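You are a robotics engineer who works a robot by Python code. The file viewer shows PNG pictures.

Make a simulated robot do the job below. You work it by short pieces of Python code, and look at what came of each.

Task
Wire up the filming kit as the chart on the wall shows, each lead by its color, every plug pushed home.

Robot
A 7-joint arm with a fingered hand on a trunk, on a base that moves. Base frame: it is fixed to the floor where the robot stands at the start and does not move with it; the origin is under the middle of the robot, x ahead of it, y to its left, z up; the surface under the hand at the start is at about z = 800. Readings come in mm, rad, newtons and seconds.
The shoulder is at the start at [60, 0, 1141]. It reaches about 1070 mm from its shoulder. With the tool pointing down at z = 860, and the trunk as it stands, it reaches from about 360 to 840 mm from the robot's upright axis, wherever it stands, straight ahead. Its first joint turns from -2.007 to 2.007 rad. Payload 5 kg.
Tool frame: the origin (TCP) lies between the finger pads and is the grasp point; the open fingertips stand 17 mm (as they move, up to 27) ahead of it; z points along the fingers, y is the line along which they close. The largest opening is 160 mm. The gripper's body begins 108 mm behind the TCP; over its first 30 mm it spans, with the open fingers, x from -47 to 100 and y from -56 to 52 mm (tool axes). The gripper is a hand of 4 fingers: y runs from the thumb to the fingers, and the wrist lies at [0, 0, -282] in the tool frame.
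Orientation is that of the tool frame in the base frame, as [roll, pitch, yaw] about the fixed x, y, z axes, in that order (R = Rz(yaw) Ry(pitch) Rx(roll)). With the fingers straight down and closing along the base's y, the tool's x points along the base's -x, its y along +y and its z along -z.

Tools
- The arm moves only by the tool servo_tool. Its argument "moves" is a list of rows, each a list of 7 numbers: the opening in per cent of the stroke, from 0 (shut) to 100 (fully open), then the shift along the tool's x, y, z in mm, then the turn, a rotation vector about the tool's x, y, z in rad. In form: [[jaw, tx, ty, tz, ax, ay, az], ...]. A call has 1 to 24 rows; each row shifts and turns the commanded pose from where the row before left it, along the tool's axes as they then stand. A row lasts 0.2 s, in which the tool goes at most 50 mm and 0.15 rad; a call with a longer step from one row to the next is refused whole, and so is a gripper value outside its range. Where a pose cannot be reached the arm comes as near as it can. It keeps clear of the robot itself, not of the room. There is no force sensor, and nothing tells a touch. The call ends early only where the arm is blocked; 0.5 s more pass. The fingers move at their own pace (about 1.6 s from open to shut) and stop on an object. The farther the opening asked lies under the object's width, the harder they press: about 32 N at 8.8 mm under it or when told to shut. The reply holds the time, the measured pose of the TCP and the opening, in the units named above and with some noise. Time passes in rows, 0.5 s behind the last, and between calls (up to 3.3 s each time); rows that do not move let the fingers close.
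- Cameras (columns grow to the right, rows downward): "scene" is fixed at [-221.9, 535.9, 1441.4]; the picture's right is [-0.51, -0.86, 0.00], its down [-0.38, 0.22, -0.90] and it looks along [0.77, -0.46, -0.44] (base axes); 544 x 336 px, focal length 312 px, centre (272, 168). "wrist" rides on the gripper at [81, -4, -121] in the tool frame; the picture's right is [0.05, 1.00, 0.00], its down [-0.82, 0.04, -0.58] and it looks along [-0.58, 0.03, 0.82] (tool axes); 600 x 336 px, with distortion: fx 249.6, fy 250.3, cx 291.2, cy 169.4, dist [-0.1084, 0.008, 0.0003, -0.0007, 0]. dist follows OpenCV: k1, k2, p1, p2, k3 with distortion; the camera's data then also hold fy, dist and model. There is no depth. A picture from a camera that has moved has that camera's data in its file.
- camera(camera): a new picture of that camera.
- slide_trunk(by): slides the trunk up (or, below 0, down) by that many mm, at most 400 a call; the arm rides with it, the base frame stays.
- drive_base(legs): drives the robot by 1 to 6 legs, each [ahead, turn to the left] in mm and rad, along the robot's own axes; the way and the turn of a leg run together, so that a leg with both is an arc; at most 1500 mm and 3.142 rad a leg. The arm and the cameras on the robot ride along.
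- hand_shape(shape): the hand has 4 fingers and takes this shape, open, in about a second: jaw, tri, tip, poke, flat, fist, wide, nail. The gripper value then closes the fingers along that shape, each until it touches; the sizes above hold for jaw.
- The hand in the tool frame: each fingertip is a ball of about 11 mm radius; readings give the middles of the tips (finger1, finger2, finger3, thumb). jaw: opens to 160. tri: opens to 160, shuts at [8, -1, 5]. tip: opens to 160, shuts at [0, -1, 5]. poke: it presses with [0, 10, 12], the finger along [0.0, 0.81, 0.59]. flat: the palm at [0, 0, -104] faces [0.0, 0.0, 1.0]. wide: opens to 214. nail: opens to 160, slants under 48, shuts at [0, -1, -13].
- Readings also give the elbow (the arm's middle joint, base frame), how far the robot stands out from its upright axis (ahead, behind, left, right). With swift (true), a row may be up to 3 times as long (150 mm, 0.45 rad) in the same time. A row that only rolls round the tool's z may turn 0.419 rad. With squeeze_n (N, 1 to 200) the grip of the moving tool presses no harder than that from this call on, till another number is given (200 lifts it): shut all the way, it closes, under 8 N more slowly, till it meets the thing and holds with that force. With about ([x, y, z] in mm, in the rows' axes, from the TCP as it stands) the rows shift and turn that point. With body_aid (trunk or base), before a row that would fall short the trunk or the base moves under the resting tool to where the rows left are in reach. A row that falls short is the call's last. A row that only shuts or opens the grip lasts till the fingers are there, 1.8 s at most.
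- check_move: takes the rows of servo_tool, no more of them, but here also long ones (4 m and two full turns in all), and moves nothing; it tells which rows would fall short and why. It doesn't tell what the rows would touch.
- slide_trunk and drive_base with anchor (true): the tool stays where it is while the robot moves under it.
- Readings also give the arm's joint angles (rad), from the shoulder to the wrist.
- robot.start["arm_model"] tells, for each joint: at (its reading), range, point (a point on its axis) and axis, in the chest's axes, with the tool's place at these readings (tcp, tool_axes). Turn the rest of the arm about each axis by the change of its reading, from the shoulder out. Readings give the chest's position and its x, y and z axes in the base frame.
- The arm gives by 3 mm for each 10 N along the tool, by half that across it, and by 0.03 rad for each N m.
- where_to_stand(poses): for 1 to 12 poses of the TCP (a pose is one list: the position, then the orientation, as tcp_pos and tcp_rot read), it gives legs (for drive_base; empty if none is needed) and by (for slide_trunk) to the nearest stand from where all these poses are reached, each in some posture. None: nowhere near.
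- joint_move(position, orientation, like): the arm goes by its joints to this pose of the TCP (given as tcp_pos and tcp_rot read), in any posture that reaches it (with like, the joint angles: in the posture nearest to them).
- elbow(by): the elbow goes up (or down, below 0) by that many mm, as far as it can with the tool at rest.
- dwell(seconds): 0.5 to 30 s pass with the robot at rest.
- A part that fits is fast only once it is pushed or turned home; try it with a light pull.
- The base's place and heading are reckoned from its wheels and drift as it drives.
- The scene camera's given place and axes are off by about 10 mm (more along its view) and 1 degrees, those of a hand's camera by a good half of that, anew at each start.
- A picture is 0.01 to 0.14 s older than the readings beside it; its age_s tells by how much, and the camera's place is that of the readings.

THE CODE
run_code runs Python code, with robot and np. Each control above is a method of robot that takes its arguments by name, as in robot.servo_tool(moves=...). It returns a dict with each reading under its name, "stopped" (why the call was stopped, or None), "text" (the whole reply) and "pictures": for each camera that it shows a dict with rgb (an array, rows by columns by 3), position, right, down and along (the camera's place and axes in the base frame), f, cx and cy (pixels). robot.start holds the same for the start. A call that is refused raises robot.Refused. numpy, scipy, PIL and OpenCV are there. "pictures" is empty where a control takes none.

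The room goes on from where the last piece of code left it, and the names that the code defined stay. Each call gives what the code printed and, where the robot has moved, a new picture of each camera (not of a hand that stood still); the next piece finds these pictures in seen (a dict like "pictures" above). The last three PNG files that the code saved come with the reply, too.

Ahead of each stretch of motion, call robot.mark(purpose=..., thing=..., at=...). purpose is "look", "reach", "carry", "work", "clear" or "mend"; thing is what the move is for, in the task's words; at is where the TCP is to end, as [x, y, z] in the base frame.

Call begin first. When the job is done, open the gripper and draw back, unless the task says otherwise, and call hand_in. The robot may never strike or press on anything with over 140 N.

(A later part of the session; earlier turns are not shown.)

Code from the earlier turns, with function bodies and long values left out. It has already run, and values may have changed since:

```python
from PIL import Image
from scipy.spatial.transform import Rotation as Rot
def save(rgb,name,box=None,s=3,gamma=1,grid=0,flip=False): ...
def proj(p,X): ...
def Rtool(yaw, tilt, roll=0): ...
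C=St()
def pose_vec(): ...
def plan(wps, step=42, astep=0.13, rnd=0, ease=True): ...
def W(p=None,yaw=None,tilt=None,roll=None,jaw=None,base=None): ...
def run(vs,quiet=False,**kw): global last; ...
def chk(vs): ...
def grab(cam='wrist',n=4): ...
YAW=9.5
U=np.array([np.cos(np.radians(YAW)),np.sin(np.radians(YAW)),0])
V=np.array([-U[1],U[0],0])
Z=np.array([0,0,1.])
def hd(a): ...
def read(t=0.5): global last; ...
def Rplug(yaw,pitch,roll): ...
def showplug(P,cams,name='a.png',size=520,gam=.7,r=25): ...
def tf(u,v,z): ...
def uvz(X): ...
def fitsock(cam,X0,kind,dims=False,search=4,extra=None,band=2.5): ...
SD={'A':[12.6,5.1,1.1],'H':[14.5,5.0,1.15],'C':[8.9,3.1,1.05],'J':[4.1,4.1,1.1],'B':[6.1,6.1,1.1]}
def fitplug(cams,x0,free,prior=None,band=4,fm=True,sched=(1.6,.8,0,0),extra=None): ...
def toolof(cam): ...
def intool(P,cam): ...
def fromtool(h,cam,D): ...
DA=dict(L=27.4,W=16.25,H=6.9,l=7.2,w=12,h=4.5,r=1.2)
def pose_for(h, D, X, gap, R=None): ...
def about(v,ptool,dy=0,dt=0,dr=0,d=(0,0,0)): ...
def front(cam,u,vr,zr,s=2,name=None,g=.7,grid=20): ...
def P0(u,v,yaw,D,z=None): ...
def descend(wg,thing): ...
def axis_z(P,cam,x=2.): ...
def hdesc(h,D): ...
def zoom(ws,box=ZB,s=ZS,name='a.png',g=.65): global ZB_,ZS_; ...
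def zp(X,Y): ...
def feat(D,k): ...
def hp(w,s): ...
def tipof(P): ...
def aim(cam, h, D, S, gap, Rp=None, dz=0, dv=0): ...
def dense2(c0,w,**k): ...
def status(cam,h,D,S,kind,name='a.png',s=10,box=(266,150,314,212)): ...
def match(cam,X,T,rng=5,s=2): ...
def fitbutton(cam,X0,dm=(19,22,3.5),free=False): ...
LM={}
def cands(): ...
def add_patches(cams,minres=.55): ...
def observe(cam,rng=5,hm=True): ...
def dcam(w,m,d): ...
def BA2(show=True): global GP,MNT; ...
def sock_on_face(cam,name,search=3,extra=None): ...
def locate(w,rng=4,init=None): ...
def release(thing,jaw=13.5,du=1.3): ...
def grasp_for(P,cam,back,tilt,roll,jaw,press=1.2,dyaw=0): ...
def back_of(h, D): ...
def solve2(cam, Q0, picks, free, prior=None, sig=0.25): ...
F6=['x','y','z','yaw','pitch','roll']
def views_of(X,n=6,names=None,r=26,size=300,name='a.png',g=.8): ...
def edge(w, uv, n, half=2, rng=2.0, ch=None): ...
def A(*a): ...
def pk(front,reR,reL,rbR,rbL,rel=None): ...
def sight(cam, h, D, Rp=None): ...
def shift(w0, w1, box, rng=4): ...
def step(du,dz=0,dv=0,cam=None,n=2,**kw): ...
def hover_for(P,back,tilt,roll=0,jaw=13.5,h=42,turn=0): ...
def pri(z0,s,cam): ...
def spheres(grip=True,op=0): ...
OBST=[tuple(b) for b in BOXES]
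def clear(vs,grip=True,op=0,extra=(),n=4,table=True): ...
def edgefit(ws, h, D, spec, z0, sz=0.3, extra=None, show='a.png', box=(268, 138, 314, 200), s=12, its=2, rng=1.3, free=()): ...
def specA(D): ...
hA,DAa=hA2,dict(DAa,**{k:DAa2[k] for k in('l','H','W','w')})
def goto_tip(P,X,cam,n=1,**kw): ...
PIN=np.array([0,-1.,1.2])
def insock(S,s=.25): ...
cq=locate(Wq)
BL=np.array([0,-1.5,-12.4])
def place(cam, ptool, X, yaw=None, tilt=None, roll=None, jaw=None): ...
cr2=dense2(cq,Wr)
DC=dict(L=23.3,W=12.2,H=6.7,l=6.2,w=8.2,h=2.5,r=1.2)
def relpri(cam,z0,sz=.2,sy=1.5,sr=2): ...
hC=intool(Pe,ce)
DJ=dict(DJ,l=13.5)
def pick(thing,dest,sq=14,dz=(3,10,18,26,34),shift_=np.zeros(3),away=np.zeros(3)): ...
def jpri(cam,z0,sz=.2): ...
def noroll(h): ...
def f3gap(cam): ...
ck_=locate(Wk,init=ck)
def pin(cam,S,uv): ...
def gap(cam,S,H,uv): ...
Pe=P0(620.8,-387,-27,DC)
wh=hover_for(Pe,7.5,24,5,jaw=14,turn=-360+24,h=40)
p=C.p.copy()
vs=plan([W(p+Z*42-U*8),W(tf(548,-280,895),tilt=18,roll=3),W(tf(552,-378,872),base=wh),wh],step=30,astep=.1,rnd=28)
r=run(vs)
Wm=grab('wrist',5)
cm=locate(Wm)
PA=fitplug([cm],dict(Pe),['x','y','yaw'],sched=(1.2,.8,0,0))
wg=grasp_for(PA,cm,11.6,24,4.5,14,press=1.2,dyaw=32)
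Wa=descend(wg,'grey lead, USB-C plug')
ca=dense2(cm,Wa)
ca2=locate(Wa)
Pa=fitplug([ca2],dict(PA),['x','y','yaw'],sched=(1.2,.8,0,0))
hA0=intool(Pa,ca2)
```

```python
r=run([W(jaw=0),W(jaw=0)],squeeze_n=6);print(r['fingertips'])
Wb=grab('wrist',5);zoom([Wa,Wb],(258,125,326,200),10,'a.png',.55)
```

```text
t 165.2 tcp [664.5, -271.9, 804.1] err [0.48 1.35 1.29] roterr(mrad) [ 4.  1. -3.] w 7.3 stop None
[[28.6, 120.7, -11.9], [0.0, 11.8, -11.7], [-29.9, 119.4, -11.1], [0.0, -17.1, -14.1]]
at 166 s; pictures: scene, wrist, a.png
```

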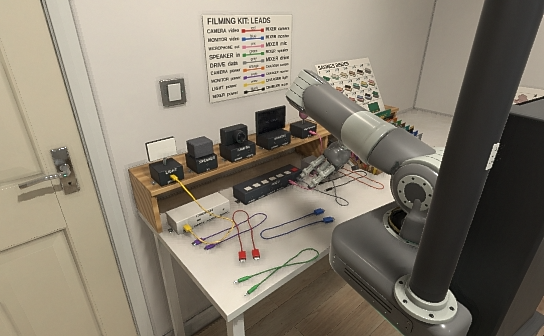

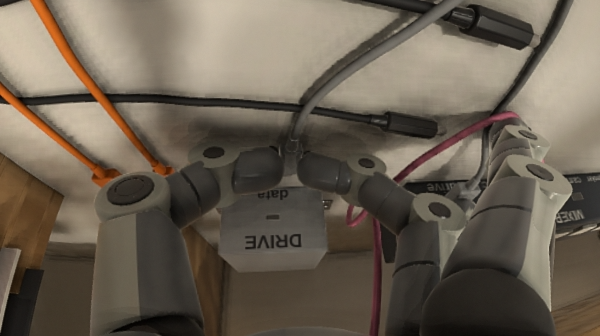

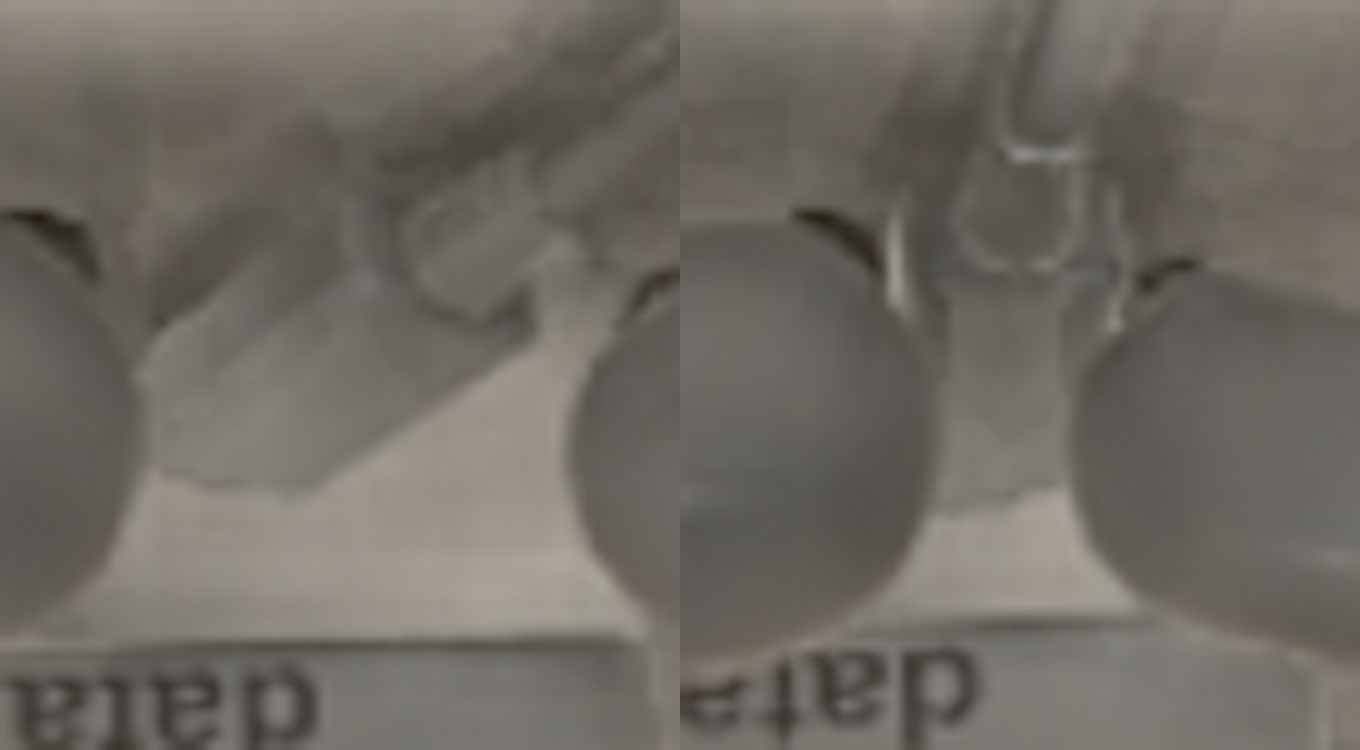

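```python
robot.mark(purpose='carry',thing='grey lead, USB-C plug to DRIVE data',at=list(tf(625,-392,828).round()))
p=C.p.copy()
r=run([W(p+Z*4),W(p+Z*11-V*1),W(p+Z*19-V*4,roll=3),W(p+Z*26-V*8-U*1,roll=2,yaw=C.yaw+2),W(p+Z*30-V*11-U*1,roll=1.5,yaw=C.yaw+3)],squeeze_n=15);print(r['fingertips'])
We=grab('wrist',6);ce=locate(We);print(ce['n'],list(ce['ob']),uvz(toolof(ce)[0]-We['cmd'][:3]),ce['sd']);print(f3gap(ce))
zoom([Wb,We],(258,125,326,200),10,'a.png',.55)
```

```text
t 167.0 tcp [663.8, -285.6, 832.3] err [-1.05 -1.33 -0.51] roterr(mrad) [ 2.  0. -0.] w 4.3 stop None
[[29.9, 95.9, 3.2], [0.0, 12.2, -10.4], [-29.8, 96.9, 4.6], [-0.8, -16.8, -13.0]]
1 ['p-79_809'] [-0.74 -1.45  0.49] [0.63 0.85 0.73]
(array([ 635.3, -294.4,  844. ]), np.float64(9.6))
at 167 s; pictures: scene, wrist, a.png
```

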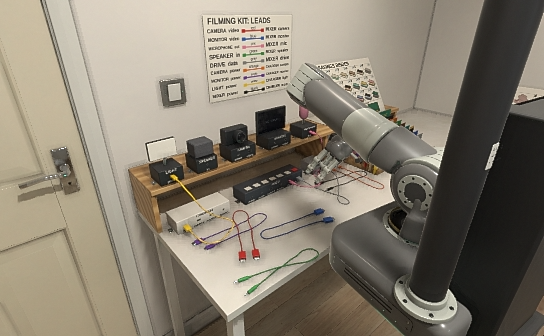

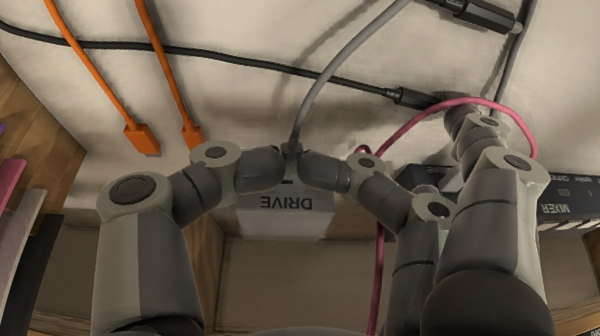

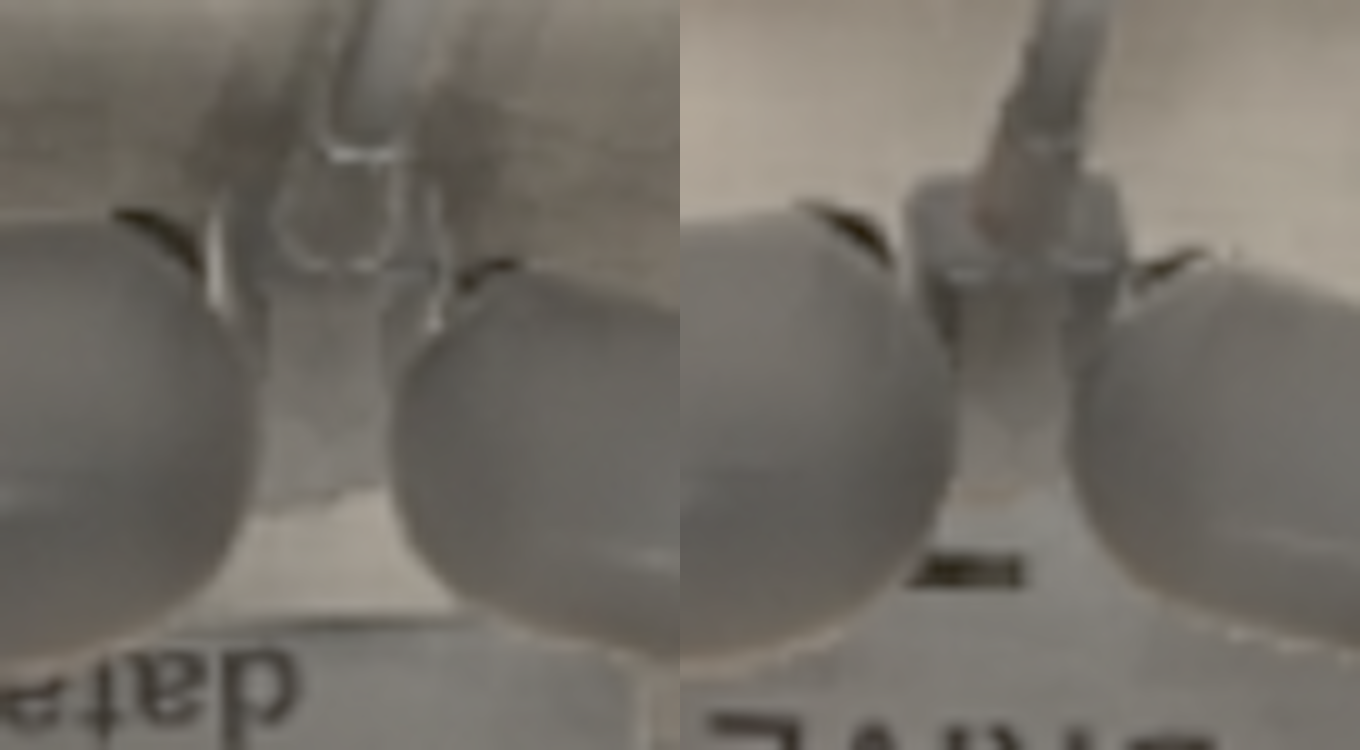

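```python
We=dict(We);w8=grab('wrist',16);We['rgb']=(We['rgb']*6+w8['rgb']*16)/22
box=(268,130,312,190);ims=[]
for w in(Wb,We):
    im=save(w['rgb'],None,box,16,1).astype(float);ims.append(np.clip((im-45)/(150-45)*255,0,255).astype(np.uint8))
Image.fromarray(np.hstack(ims)).save('a.png');ZB_,ZS_=box,16
```

```text
at 167 s; pictures: a.png
```

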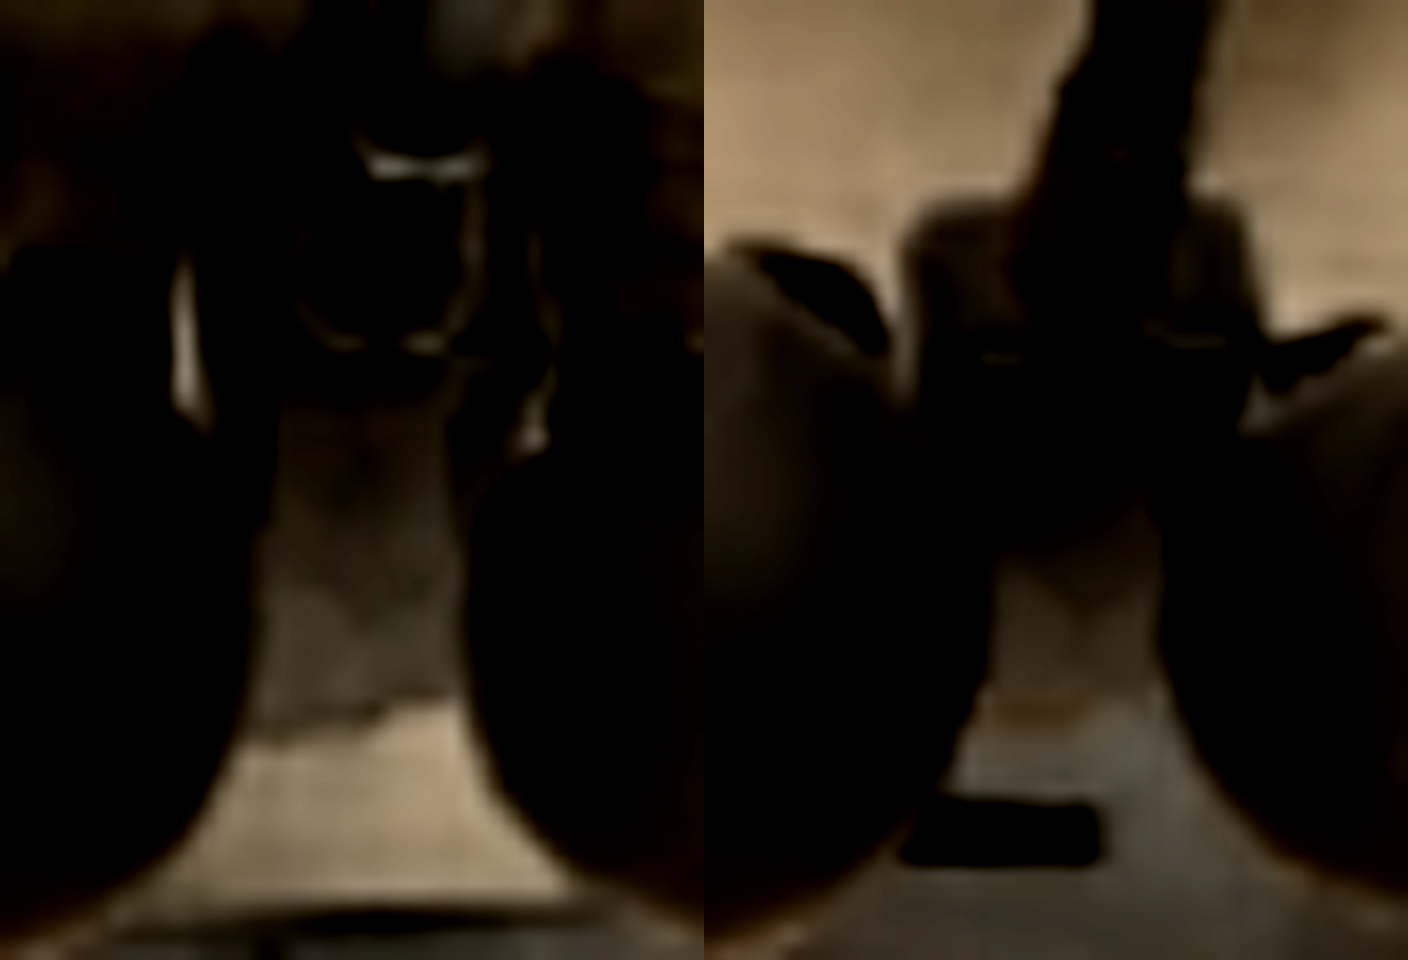

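```python
ce['rgb']=We['rgb']
def relpri(cam,z0,sz=.2,sy=1.5,sr=2):
    def f(Q):
        hh=intool(Q,cam);y,p_,r_=Rot.from_matrix(np.diag([-1.,1,-1])@hh[1]).as_euler('ZYX',degrees=True);return [(axis_z(Q,cam)-z0)/sz,y/sy,r_/sr]
    return f
DCc=dict(DC,L=23.4,H=6.8,lr=8.5)
Pe=solve2(ce,fromtool(hC,ce,DCc),[('reR',zp(925,362),(.7,.7)),('reL',zp(1250,340),(1,1)),('rbR',zp(915,210),(1,1)),('rbL',zp(1232,200),(1,1)),('front',zp(1090,697),(0,1)),('tipL',zp(1090,724),(1,1)),('rel',zp(1130,155),(1,.3))],F6,relpri(ce,1.0,sy=20,sr=20))
hC=intool(Pe,ce);hdesc(hC,Pe);print(Pe['rms'],back_of(hC,Pe),Pe['sd'])
Sx=LM['drive']['X'];f=fitsock(ce,Sx,'C',search=3,extra=lambda cam,G:G[:,0]>283);print(f['x'],f['r2'])
cep=pin(ce,Sx,f['uv'])
P,im=status(cep,hC,DCc,Sx,'C',s=14,box=(268,130,312,195))
for psi in(-3,0,3,6):
    for ro in(0,3):
        w=pose_for(hC,DCc,Sx,-6.2,Rplug(YAW+psi,0,ro));X=uvz(w[:3]+Rtool(*w[3:6])@[-30,96,4.6]);print(psi,ro,np.round(w[3:6]),X,end=' ');clear(w,n=3)
```

```text
front [-13.24  -3.31   7.15] tip [-18.97  -3.78   9.47] rel yaw -4.7 pitch -22.0 roll -11.9
0.26208298254842505 (np.float64(3.9021859586355596), np.float64(12.473910897763734)) {'x': 0.26, 'y': 0.14, 'z': 0.18, 'yaw': 0.3, 'pitch': 0.38, 'roll': 0.77}
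[-0.31  0.19] 0.9762756842296734
pin [-0.09  0.32 -0.15]
tip - socket (u,v,z) [-26.57  -2.     8.33] yaw -3.3 pitch 1.8 roll -8.4
-3 0 [-349.   23.   10.] [ 667.92 -296.06  850.01] clearance: [(1.0, 'f3', 'box0', 'row', 0.0), (6.7, 'th', 'box2', 'row', 0.0), (8.4, 'thk1', 'box2', 'row', 0.0)]
-3 3 [-349.   23.   13.] [ 667.84 -297.56  855.05] clearance: [(3.8, 'f3', 'box0', 'row', 0.0), (6.7, 'th', 'box2', 'row', 0.0), (8.5, 'thk1', 'box2', 'row', 0.0)]
0 0 [-346.   23.   10.] [ 662.86 -295.56  850.01] clearance: [(0.5, 'f3', 'box0', 'row', 0.0), (5.8, 'th', 'box2', 'row', 0.0), (6.5, 'thk1', 'box2', 'row', 0.0)]
0 3 [-346.   23.   13.] [ 662.86 -297.06  855.05] clearance: [(3.4, 'f3', 'box0', 'row', 0.0), (5.8, 'th', 'box2', 'row', 0.0), (6.7, 'thk1', 'box2', 'row', 0.0)]
3 0 [-343.   23.   10.] [ 657.77 -295.32  850.01] clearance: [(0.3, 'f3', 'box0', 'row', 0.0), (4.8, 'th', 'box2', 'row', 0.0), (4.8, 'thk1', 'box2', 'row', 0.0)]
3 3 [-343.   23.   13.] [ 657.85 -296.82  855.05] clearance: [(3.2, 'f3', 'box0', 'row', 0.0), (4.8, 'th', 'box2', 'row', 0.0), (5.0, 'thk1', 'box2', 'row', 0.0)]
6 0 [-340.   23.   10.] [ 652.67 -295.35  850.01] clearance: [(0.6, 'f3', 'box0', 'row', 0.0), (3.0, 'thk1', 'box2', 'row', 0.0), (3.8, 'th', 'box2', 'row', 0.0)]
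6 3 [-340.   23.   13.] [ 652.83 -296.85  855.05] clearance: [(3.3, 'thk1', 'box2', 'row', 0.0), (3.4, 'f3', 'box0', 'row', 0.0), (3.7, 'th', 'box2', 'row', 0.0)]
at 167 s; pictures: a.png
```

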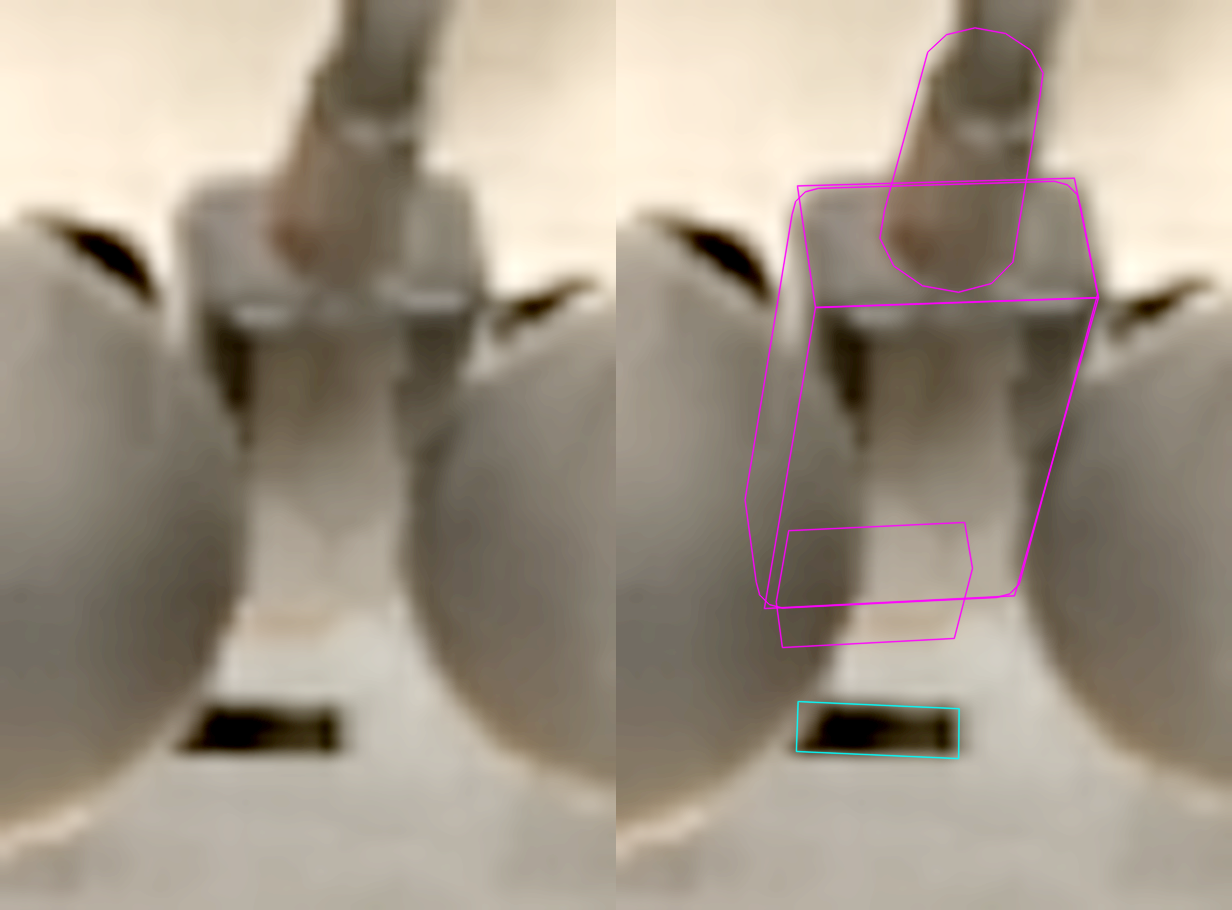

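```python
Rp=Rplug(YAW,0,1.0);d=sight(cep,hC,DCc,Rp);print(uvz(d))
w1=aim(cep,hC,DCc,Sx-5.5*d-Z*1.5,0,Rp);print(w1,uvz(w1[:3]-C.p))
mid=W(w1[:3]-U*9+Z*3,base=w1);vs=plan([mid,w1],step=7,astep=.06,rnd=4);clear(vs)
r=run(vs);print(r['fingertips'])
Wf=grab('wrist',10);cf=dense2(cep,Wf);print(cf['dev'],cf['drot'],cf['q']);cf_=locate(Wf);print(cf_['n'],uvz(cf_['position']-cf['position']))
print(shift(We,Wf,(280,140,302,156)),f3gap(cf))
P,im=status(cf,hC,DCc,Sx,'C',s=14,box=(268,130,312,195))
```

```text
[ 0.85  0.17 -0.5 ]
[ 686.42 -281.14  826.75 -346.2    22.87   11.      0.  ] [21.79 -0.47 -6.05]
clearance: [(1.5, 'f3', 'box0', 'row', 5.0), (7.2, 'f1', 'box9', 'row', 0.0), (15.8, 'th', 'box2', 'row', 5.0), (16.4, 'thk1', 'box2', 'row', 5.0)]
t 168.8 tcp [683.6, -283.1, 825.0] err [-2.82 -1.96 -1.75] roterr(mrad) [ 2. -4. 21.] w 3.5 stop None
[[30.4, 94.1, 5.1], [0.0, 12.2, -10.4], [-29.6, 95.9, 4.0], [-0.8, -16.8, -13.0]]
[-2.53 -0.74 -0.67] [-4.57  4.3  12.11] 1.294655680656433
1 [-0.17  0.11 -1.15]
(array([0.14, 0.03]), np.float32(0.833)) (array([ 648. , -297.6,  852. ]), np.float64(-3.1))
tip - socket (u,v,z) [-7.1  -1.53  0.34] yaw 0.7 pitch -0.2 roll 0.7
at 169 s; pictures: scene, wrist, a.png
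```

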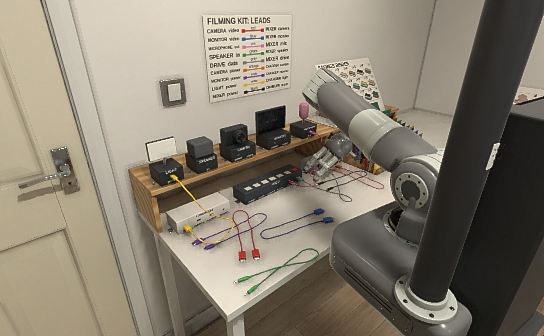

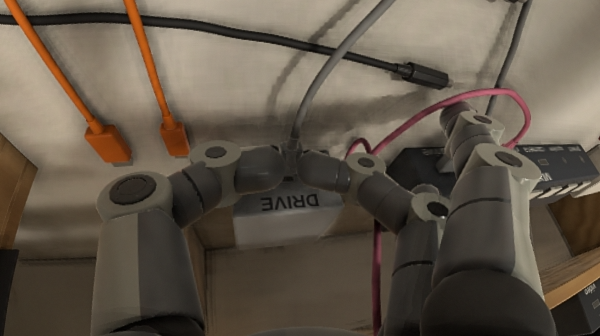

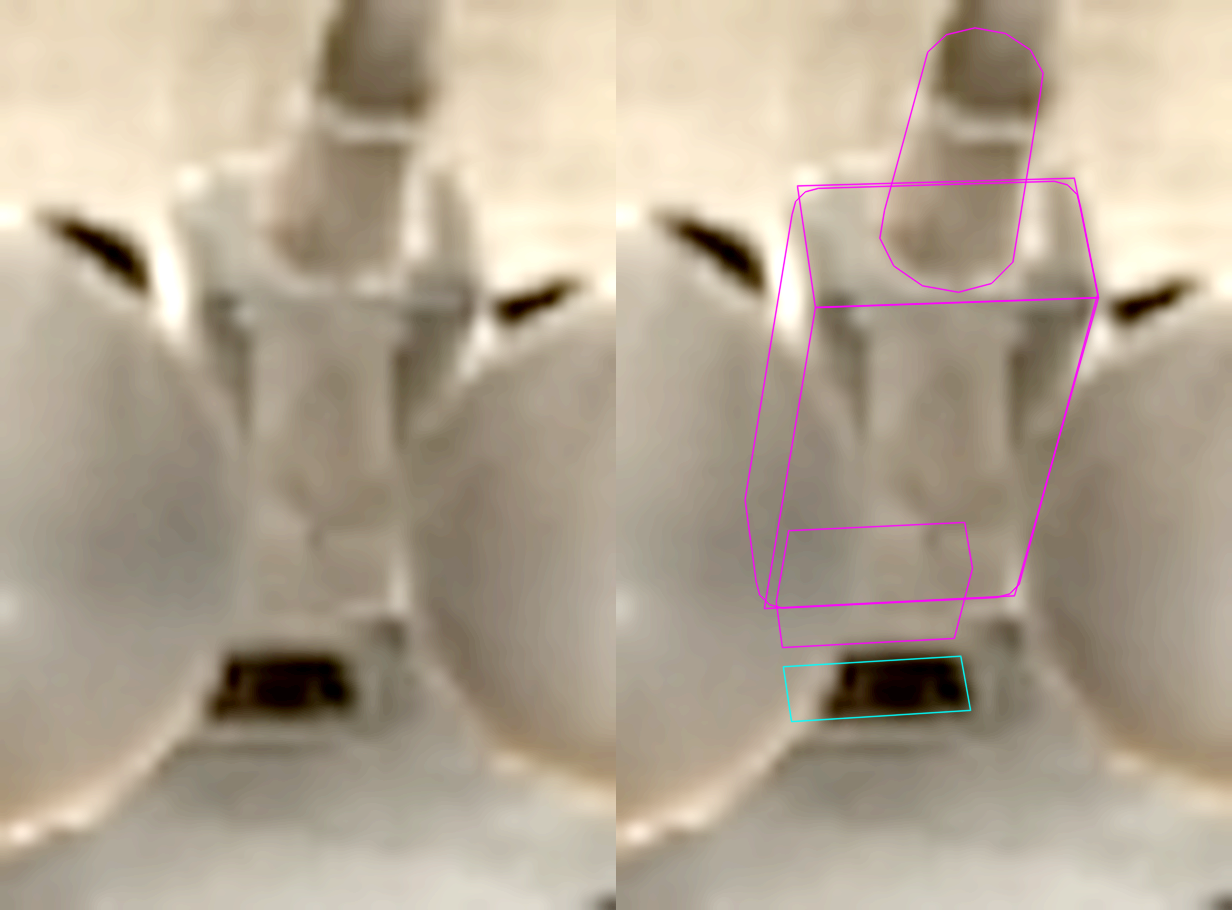

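```python
TIP=hC[0]+hC[1][:,0]*DCc['l']
v1=about(pose_vec(),TIP,dr=4,dy=1.5,d=Z*1.2+V*.8-U*.5)
r=run(plan([v1],astep=.04,ease=False));print(r['fingertips'])
Wg=grab('wrist',10);cg=dense2(cf,Wg);print(cg['dev'],cg['drot'],cg['q'])
print(shift(Wf,Wg,(280,140,302,156)),f3gap(cg))
P,im=status(cg,hC,DCc,Sx,'C',s=14,box=(268,130,312,195))
```

```text
t 169.7 tcp [685.9, -280.2, 828.1] err [ 0.01  0.94 -0.09] roterr(mrad) [ 2. -3.  1.] w 3.2 stop None
[[30.4, 94.1, 5.1], [0.0, 12.2, -10.4], [-29.6, 92.3, 4.6], [-0.8, -16.8, -13.0]]
[2.93 1.56 0.62] [  0.1    2.67 -18.75] 0.4131036698818207
(array([ 0.13, -0.1 ]), np.float32(0.966)) (array([ 650.5, -301.2,  858.9]), np.float64(-5.6))
tip - socket (u,v,z) [-4.66  0.39  2.01] yaw 1.1 pitch -0.6 roll 4.7
at 170 s; pictures: scene, wrist, a.png
```

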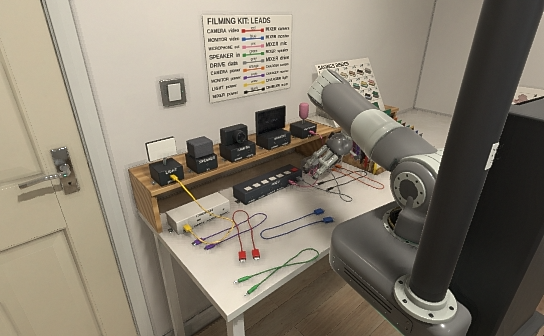

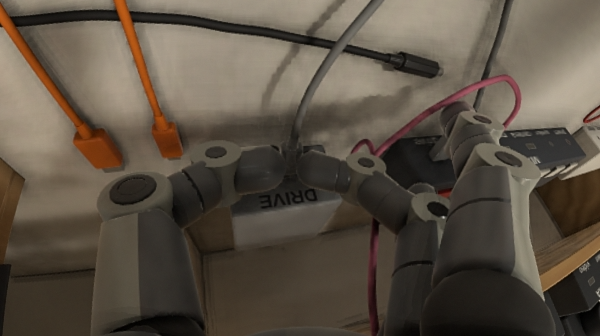

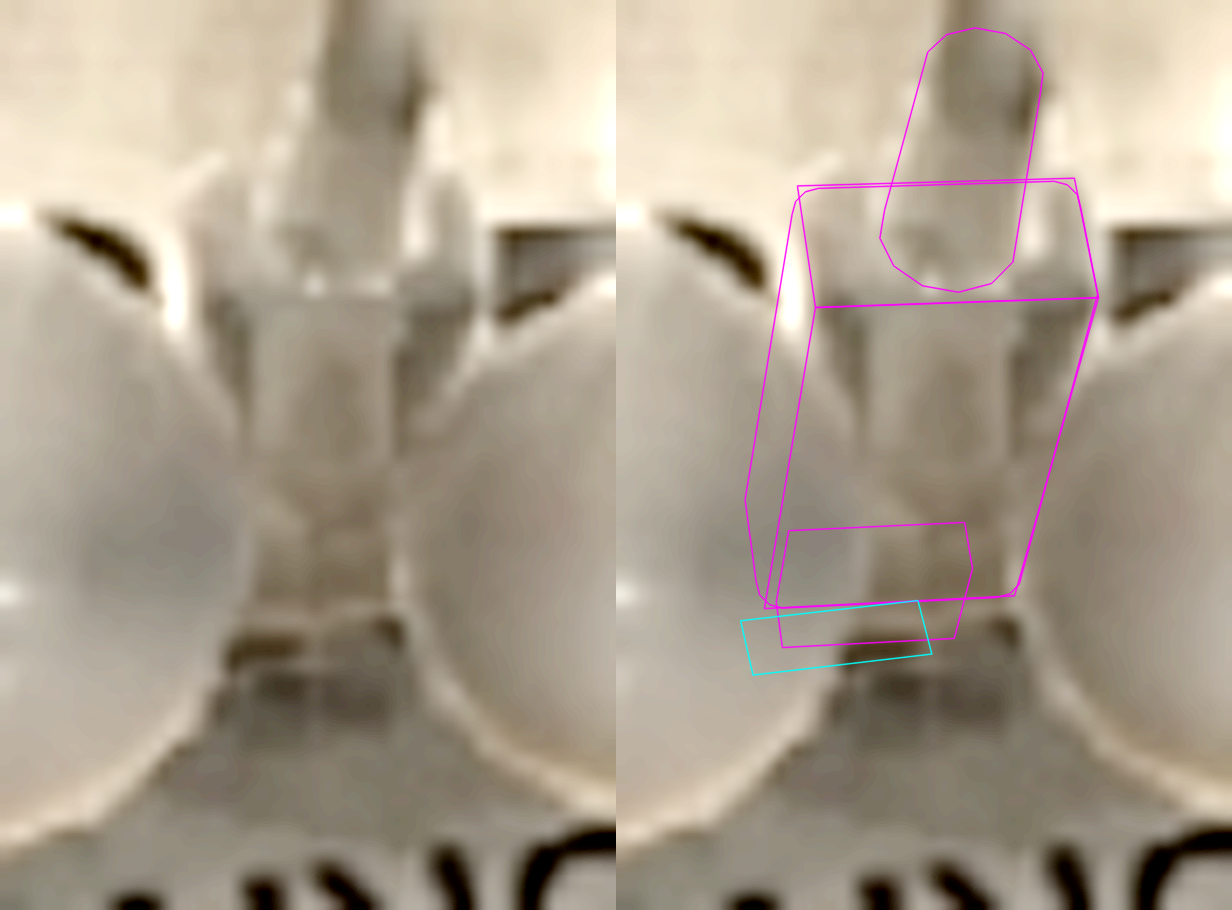

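```python
ims=[]
for c in(cm,cep,cg):
    im=front(c,655.9,(-320,-230),(790,870),5,None,.45,10);ims.append(im)
Image.fromarray(np.hstack(ims)).save('a.png')
ims=[front(c,655.9,(-320,-230),(790,870),5,None,.45,10) for c in(cq,cr2,ck_)];Image.fromarray(np.hstack(ims)).save('b.png')
```

```text
at 170 s; pictures: a.png, b.png
```

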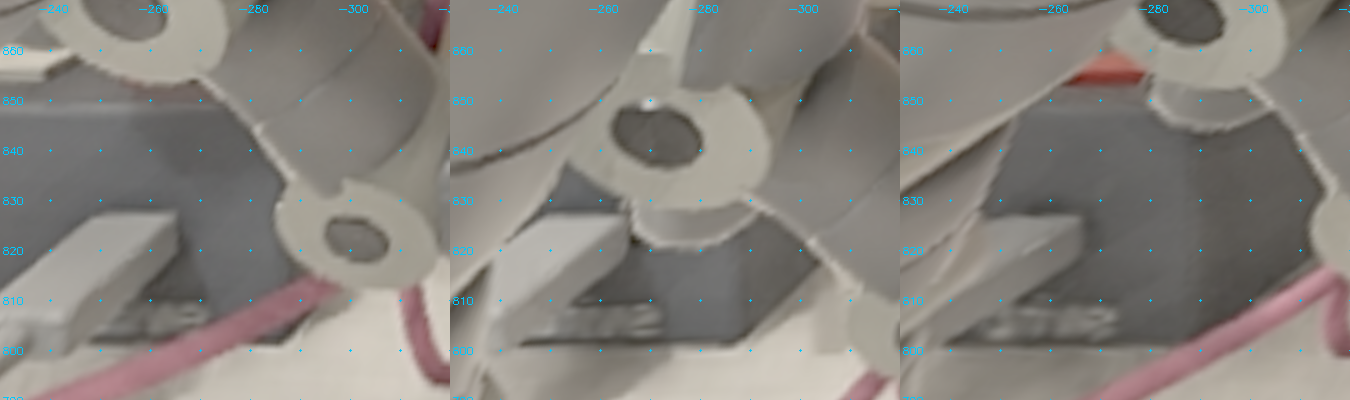

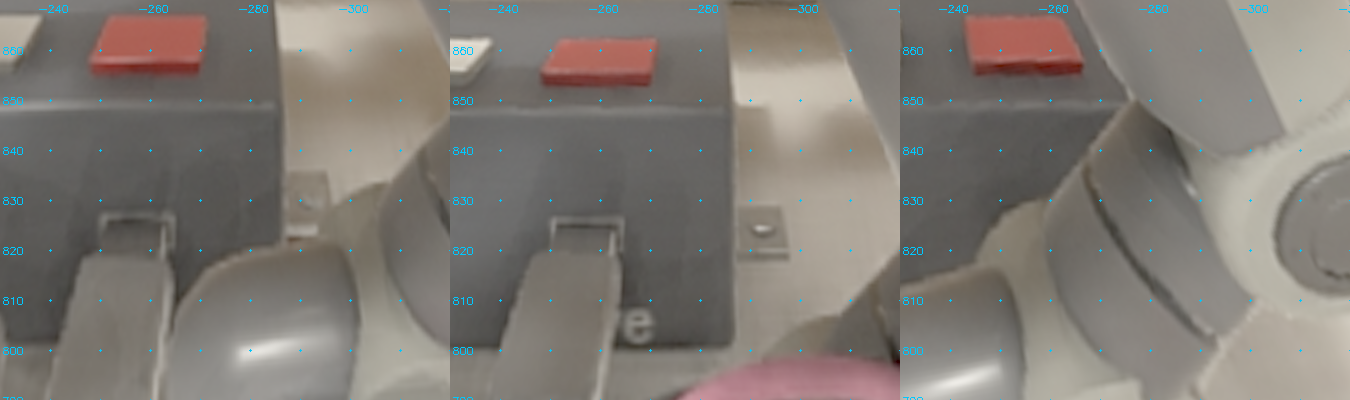

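```python
OBST[0]=(655.7,735,-287,9.5,800.5,848.5);ZT=800.2
robot.mark(purpose='work',thing='grey lead, USB-C plug into DRIVE data',at=list((C.p+U*11).round()))
d=tipof(P)-cg['position'];d/=np.linalg.norm(d);print(uvz(d))
v1=about(pose_vec(),TIP,dr=-1,dy=-.5,d=Sx-2.2*d-tipof(P))
r=run([v1])
Wh=grab('wrist',10);ch=dense2(cg,Wh);print(ch['dev'],ch['drot'],ch['q'])
print(shift(Wg,Wh,(280,140,302,156)),f3gap(ch))
P,im=status(ch,hC,DCc,Sx,'C',s=18,box=(272,155,308,192));print('want',uvz(-2.2*d))
```

```text
[ 0.84  0.22 -0.5 ]
t 170.3 tcp [689.5, -283.6, 827.2] err [ 0.72 -2.29 -0.02] roterr(mrad) [2. 2. 1.] w 3.2 stop None
[-0.14 -1.19  0.69] [ 0.35  2.69 -0.4 ] 0.361211359500885
(array([-0.36, -0.33]), np.float32(0.885)) (array([ 654.5, -301.3,  857.2]), np.float64(-9.6))
tip - socket (u,v,z) [-1.99 -1.68  1.75] yaw 0.6 pitch -0.7 roll 3.8
want [-1.84 -0.48  1.1 ]
at 170 s; pictures: scene, wrist, a.png
```

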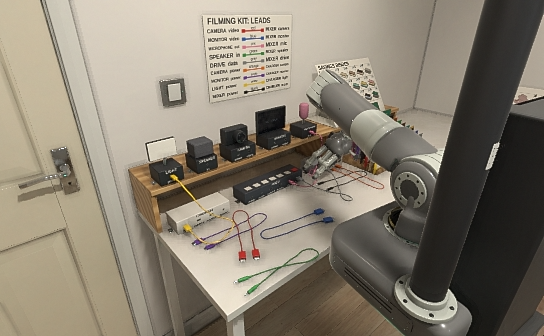

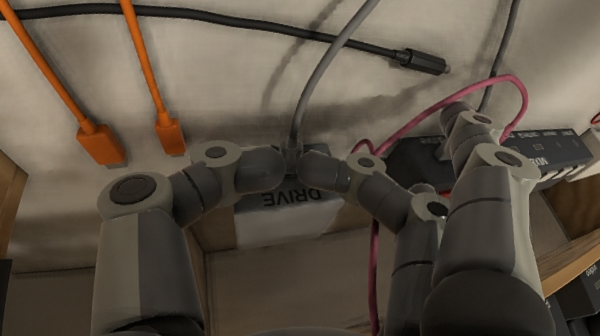

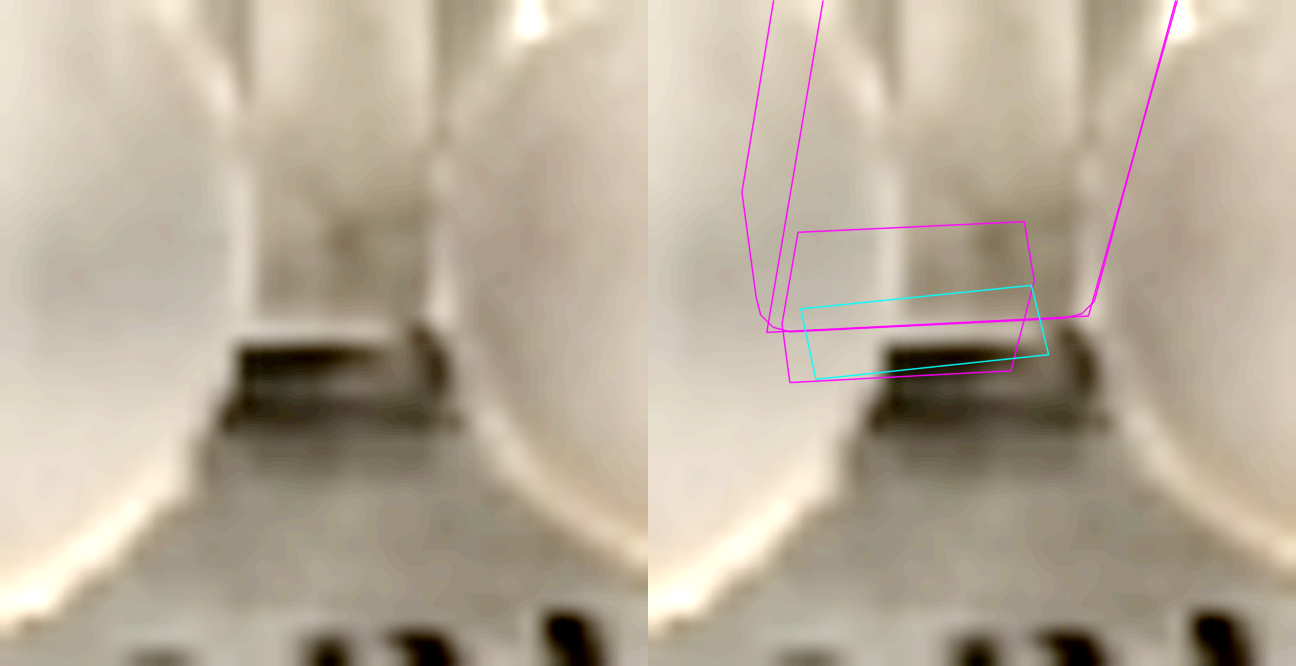

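```python
p0=C.p.copy();r=run([W(p0+V*1.0+U*.4-Z*.7),W(p0+V*1.45+U*2.7-Z*1.9)])
Wi=grab('wrist',10);ci=dense2(ch,Wi);print(ci['dev'],ci['drot'],ci['q'])
print(shift(Wh,Wi,(280,140,302,156)),f3gap(ci))
P,im=status(ci,hC,DCc,Sx,'C',s=12,box=(268,130,312,192))
```

```text
t 171.1 tcp [691.3, -280.1, 826.1] err [ 0.1  -0.66  0.78] roterr(mrad) [-1.  6. -1.] w 3.0 stop None
[-1.04 -0.04  0.35] [-2.42  0.69 -2.  ] 0.32267123460769653
(array([ 0.01, -1.33]), np.float32(0.902)) (array([ 656.5, -299.2,  855.4]), np.float64(-11.6))
tip - socket (u,v,z) [-0.34 -0.32  0.18] yaw 0.5 pitch -0.8 roll 3.6
at 171 s; pictures: scene, wrist, a.png
```

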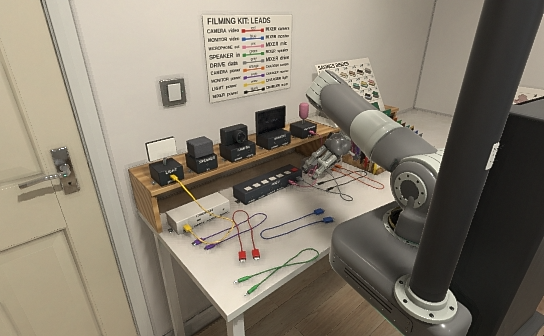

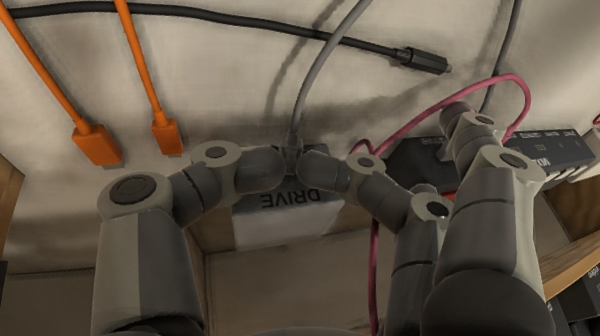

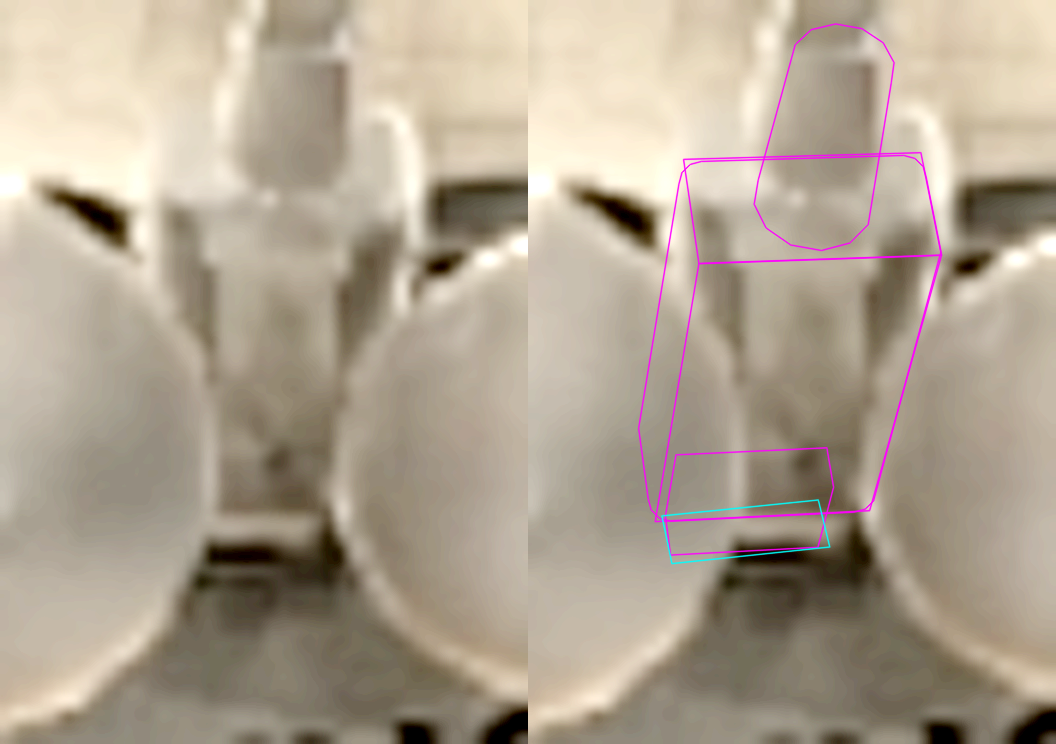

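```python
import inspect
print(DA,DAa,DC,DCc,DJ,SD,PIN,BL,sep='\n'); print(OBST); print({k:np.round(uvz(v['X']),1).tolist() for k,v in LM.items()})
zoom([Wh,Wi],box=(262,140,322,215),s=10)
save(Wi['rgb'],'b.png',None,2,.7)
```

```text
(cams, x0, free, prior=None, band=4, fm=True, sched=(1.6, 0.8, 0, 0), extra=None)
{'L': 27.4, 'W': 16.25, 'H': 6.9, 'l': 7.2, 'w': 12, 'h': 4.5, 'r': 1.2}
{'L': 27.3, 'W': np.float64(16.37938615501077), 'H': np.float64(6.810894032901535), 'l': np.float64(7.802863054967304), 'w': np.float64(12.028340965052745), 'h': 4.5, 'r': 1.2}
{'L': 23.3, 'W': 12.2, 'H': 6.7, 'l': 6.2, 'w': 8.2, 'h': 2.5, 'r': 1.2}
{'L': 23.4, 'W': 12.2, 'H': 6.8, 'l': 6.2, 'w': 8.2, 'h': 2.5, 'r': 1.2, 'lr': 8.5}
{'L': 28.201496308197473, 'W': 9.0, 'H': 9.0, 'l': 13.5, 'w': 3.3, 'h': 3.3, 'round': 1.0, 'rr': 3.3, 'lr': 8.526644387060525}
{'A': [12.6, 5.1, 1.1], 'H': [14.5, 5.0, 1.15], 'C': [8.9, 3.1, 1.05], 'J': [4.1, 4.1, 1.1], 'B': [6.1, 6.1, 1.1]}
[ 0.  -1.   1.2]
[  0.   -1.5 -12.4]
[(655.7, 735, -287, 9.5, 800.5, 848.5), (655.7, 735, 80, 276, 800.5, 848.5), (655.7, 735, -428, -355, 800.5, 848.5), (696, 850, -900, 322, 944.6, 959.6), (706.7, 786, -82.3, 25.6, 959.6, 1007.6), (706.7, 786, -259, -143.3, 959.6, 1007.6), (706.7, 786, -417, -329, 959.6, 1007.6), (706.7, 786, 84, 160, 959.6, 1007.6), (706.7, 786, 208, 284, 959.6, 1007.6), (300, 850, -1200, 322, 780, 802.5), (470, 700, -760, -558, 800, 940), (618, 656, -266, -249, 820, 827.5), (618, 656, -214.5, -205, 819, 828.5)]
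{'btn0': [675.8, -18.3, 852.6], 'btn1': [675.8, -58.1, 852.6], 'btn2': [675.8, -98.0, 852.6], 'btn3': [675.7, -137.9, 852.6], 'btn4': [675.7, -177.7, 852.6], 'btn5': [675.7, -217.7, 852.6], 'btn6': [675.7, -257.5, 852.6], 'mixdrv': [655.9, -257.5, 823.8], 'mixmic': [655.9, -209.8, 823.8], 'mixmon': [656.0, -161.9, 823.8], 'mixcam': [656.0, -114.1, 823.8], 'mixspk': [656.0, -66.5, 823.8], 'campow': [706.5, -1.9, 983.3], 'camvid': [706.5, -53.8, 983.3], 'monpow': [706.4, -174.5, 983.3], 'mixpow': [656.1, -18.5, 823.8], 'drive': [655.8, -392.6, 823.8], 'chglight': [655.7, 249.4, 824.5], 'mic': [706.7, -371.8, 983.6], 'light': [706.7, 246.0, 983.6], 'speaker': [706.7, 122.0, 983.6], 'monvid': [706.7, -227.0, 983.6], 'chgcam': [655.7, 201.9, 824.5], 'chgmon': [655.7, 154.4, 824.5], 'chgmix': [656.2, 104.6, 823.8], 'p-271_809': [655.9, -270.9, 808.5], 'p-255_809': [655.9, -255.0, 808.4], 'p-239_809': [655.9, -238.9, 808.4], 'p-223_809': [655.9, -222.9, 808.4], 'p-207_809': [655.9, -206.9, 808.3], 'p-175_809': [656.0, -174.9, 808.3], 'p-159_809': [656.0, -158.8, 808.3], 'p-143_809': [656.0, -142.5, 808.2], 'p-127_809': [656.0, -126.3, 808.2], 'p-111_809': [656.0, -110.2, 808.2], 'p-95_809': [656.0, -94.9, 808.9], 'p-79_809': [656.0, -78.8, 809.0], 'p-159_840': [656.0, -158.7, 839.8], 'p-143_840': [656.0, -142.6, 839.7], 'p-127_840': [656.0, -126.4, 839.3], 'p94_809': [656.2, 91.7, 805.1], 'p-398_809': [655.8, -397.9, 808.4], 'p-414_840': [655.8, -413.9, 839.6], 'p-398_840': [655.8, -397.6, 839.5], 'p-382_840': [655.8, -381.8, 839.4], 'p-68_968': [706.5, -67.8, 967.8], 'p-52_968': [706.5, -51.9, 967.6], 'p-36_968': [706.5, -35.7, 967.7], 'p-20_968': [706.5, -19.6, 967.7], 'p-4_968': [706.5, -5.4, 966.8], 'p12_968': [706.5, 10.5, 966.8], 'p-52_999': [706.5, -51.8, 998.8], 'p-36_999':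 [706.5, -35.6, 998.7], 'p-20_999': [706.5, -19.7, 998.8], 'p-4_999': [706.5, -3.6, 998.9], 'p-245_968': [706.4, -243.9, 967.7], 'p-181_968': [706.4, -180.4, 967.5], 'p-165_968': [706.4, -164.4, 967.7], 'p-403_999': [706.2, -402.2, 998.7], 'p-387_999': [706.3, -387.7, 1000.7], 'p-371_999': [706.3, -371.7, 1000.7]}
at 171 s; pictures: a.png, b.png
```

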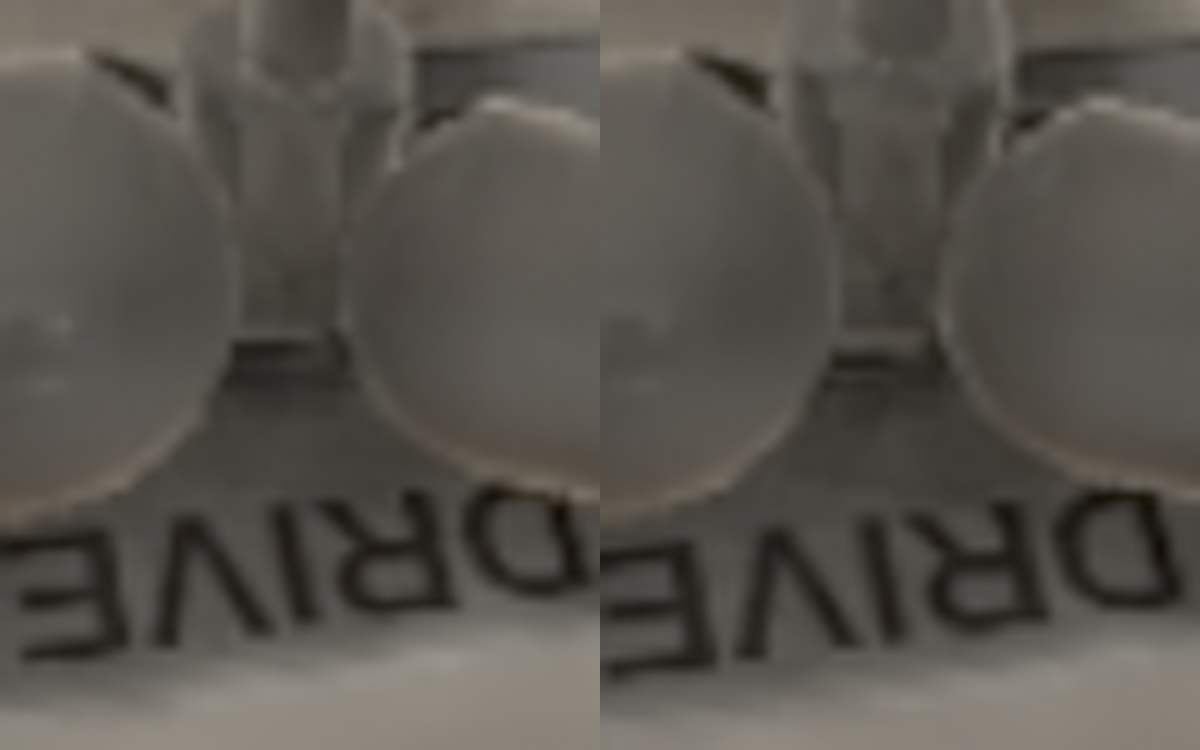

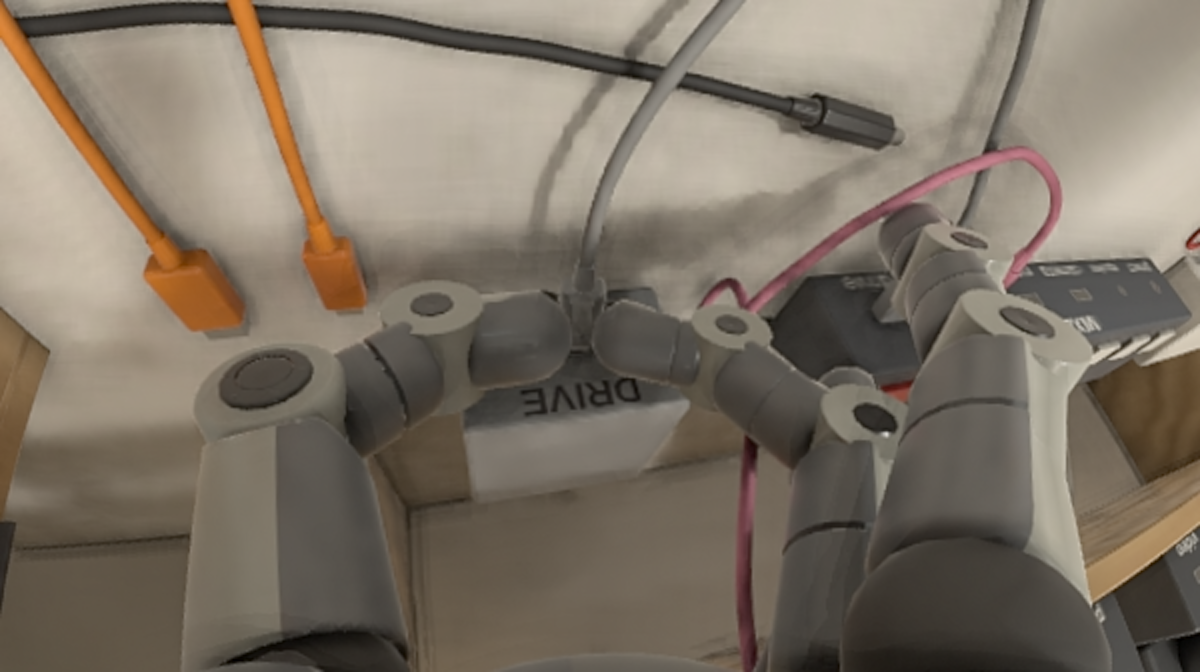

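```python
Pm,_=status(ci,hC,DCc,Sx,'C',s=11,box=(266,136,314,196))
for k in('rear','front','tip'): print(k,proj(ci,Pm['pos']+Pm['R']@np.array(feat(Pm,k))))
print('sock',proj(ci,Sx),proj(ci,Sx+Z*1.55),proj(ci,Sx+Z*2.6))
print(hdesc(hC,DCc),back_of(hC,DCc),axis_z(Pm,ci))
for w in(Wh,Wi): print(edge(w,(291,149.5 if w is Wh else 146),(0,1)),edge(w,(290,174),(0,1)))
print(shift(Wh,Wi,(284,143,299,154),6),shift(Wh,Wi,(286,168,295,176),3))
print(last['tcp_pos'],last['fingertips'],last.get('joints'),list(last.keys()))
```

```text
tip - socket (u,v,z) [-0.34 -0.32  0.18] yaw 0.5 pitch -0.8 roll 3.6
rear [291.93 151.11]
front [287.09 172.51]
tip [285.55 175.43]
sock [285.66 173.79] [286.11 175.77] [286.42 177.13]
front [-13.24  -3.31   7.15] tip [-18.97  -3.78   9.47] rel yaw -4.7 pitch -22.0 roll -11.9
None (np.float64(3.9021859586355596), np.float64(12.473910897763734)) 0.9554860825982159
[291.  147.6] [290.   173.55]
[291.   145.35] [290.   174.65]
(array([-0.07, -1.81]), np.float32(0.898)) (array([-0.3 ,  1.07]), np.float32(0.927))
[691.3, -280.1, 826.1] [[30.4, 94.1, 5.1], [0.0, 12.2, -10.4], [-30.2, 94.3, 5.2], [-0.8, -16.8, -13.0]] None ['stopped', 'text', 'clock', 'tcp_pos', 'tcp_rot', 'gripper_width', 'shape', 'fingertips', 'joint angles', 'elbow', "joints allow a turn about the tool's z of", 'trunk travel left (down, up)', 'robot x, y, heading', 'stands out', 'chest position', 'chest axes', 'pictures']
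at 171 s; pictures: a.png
```

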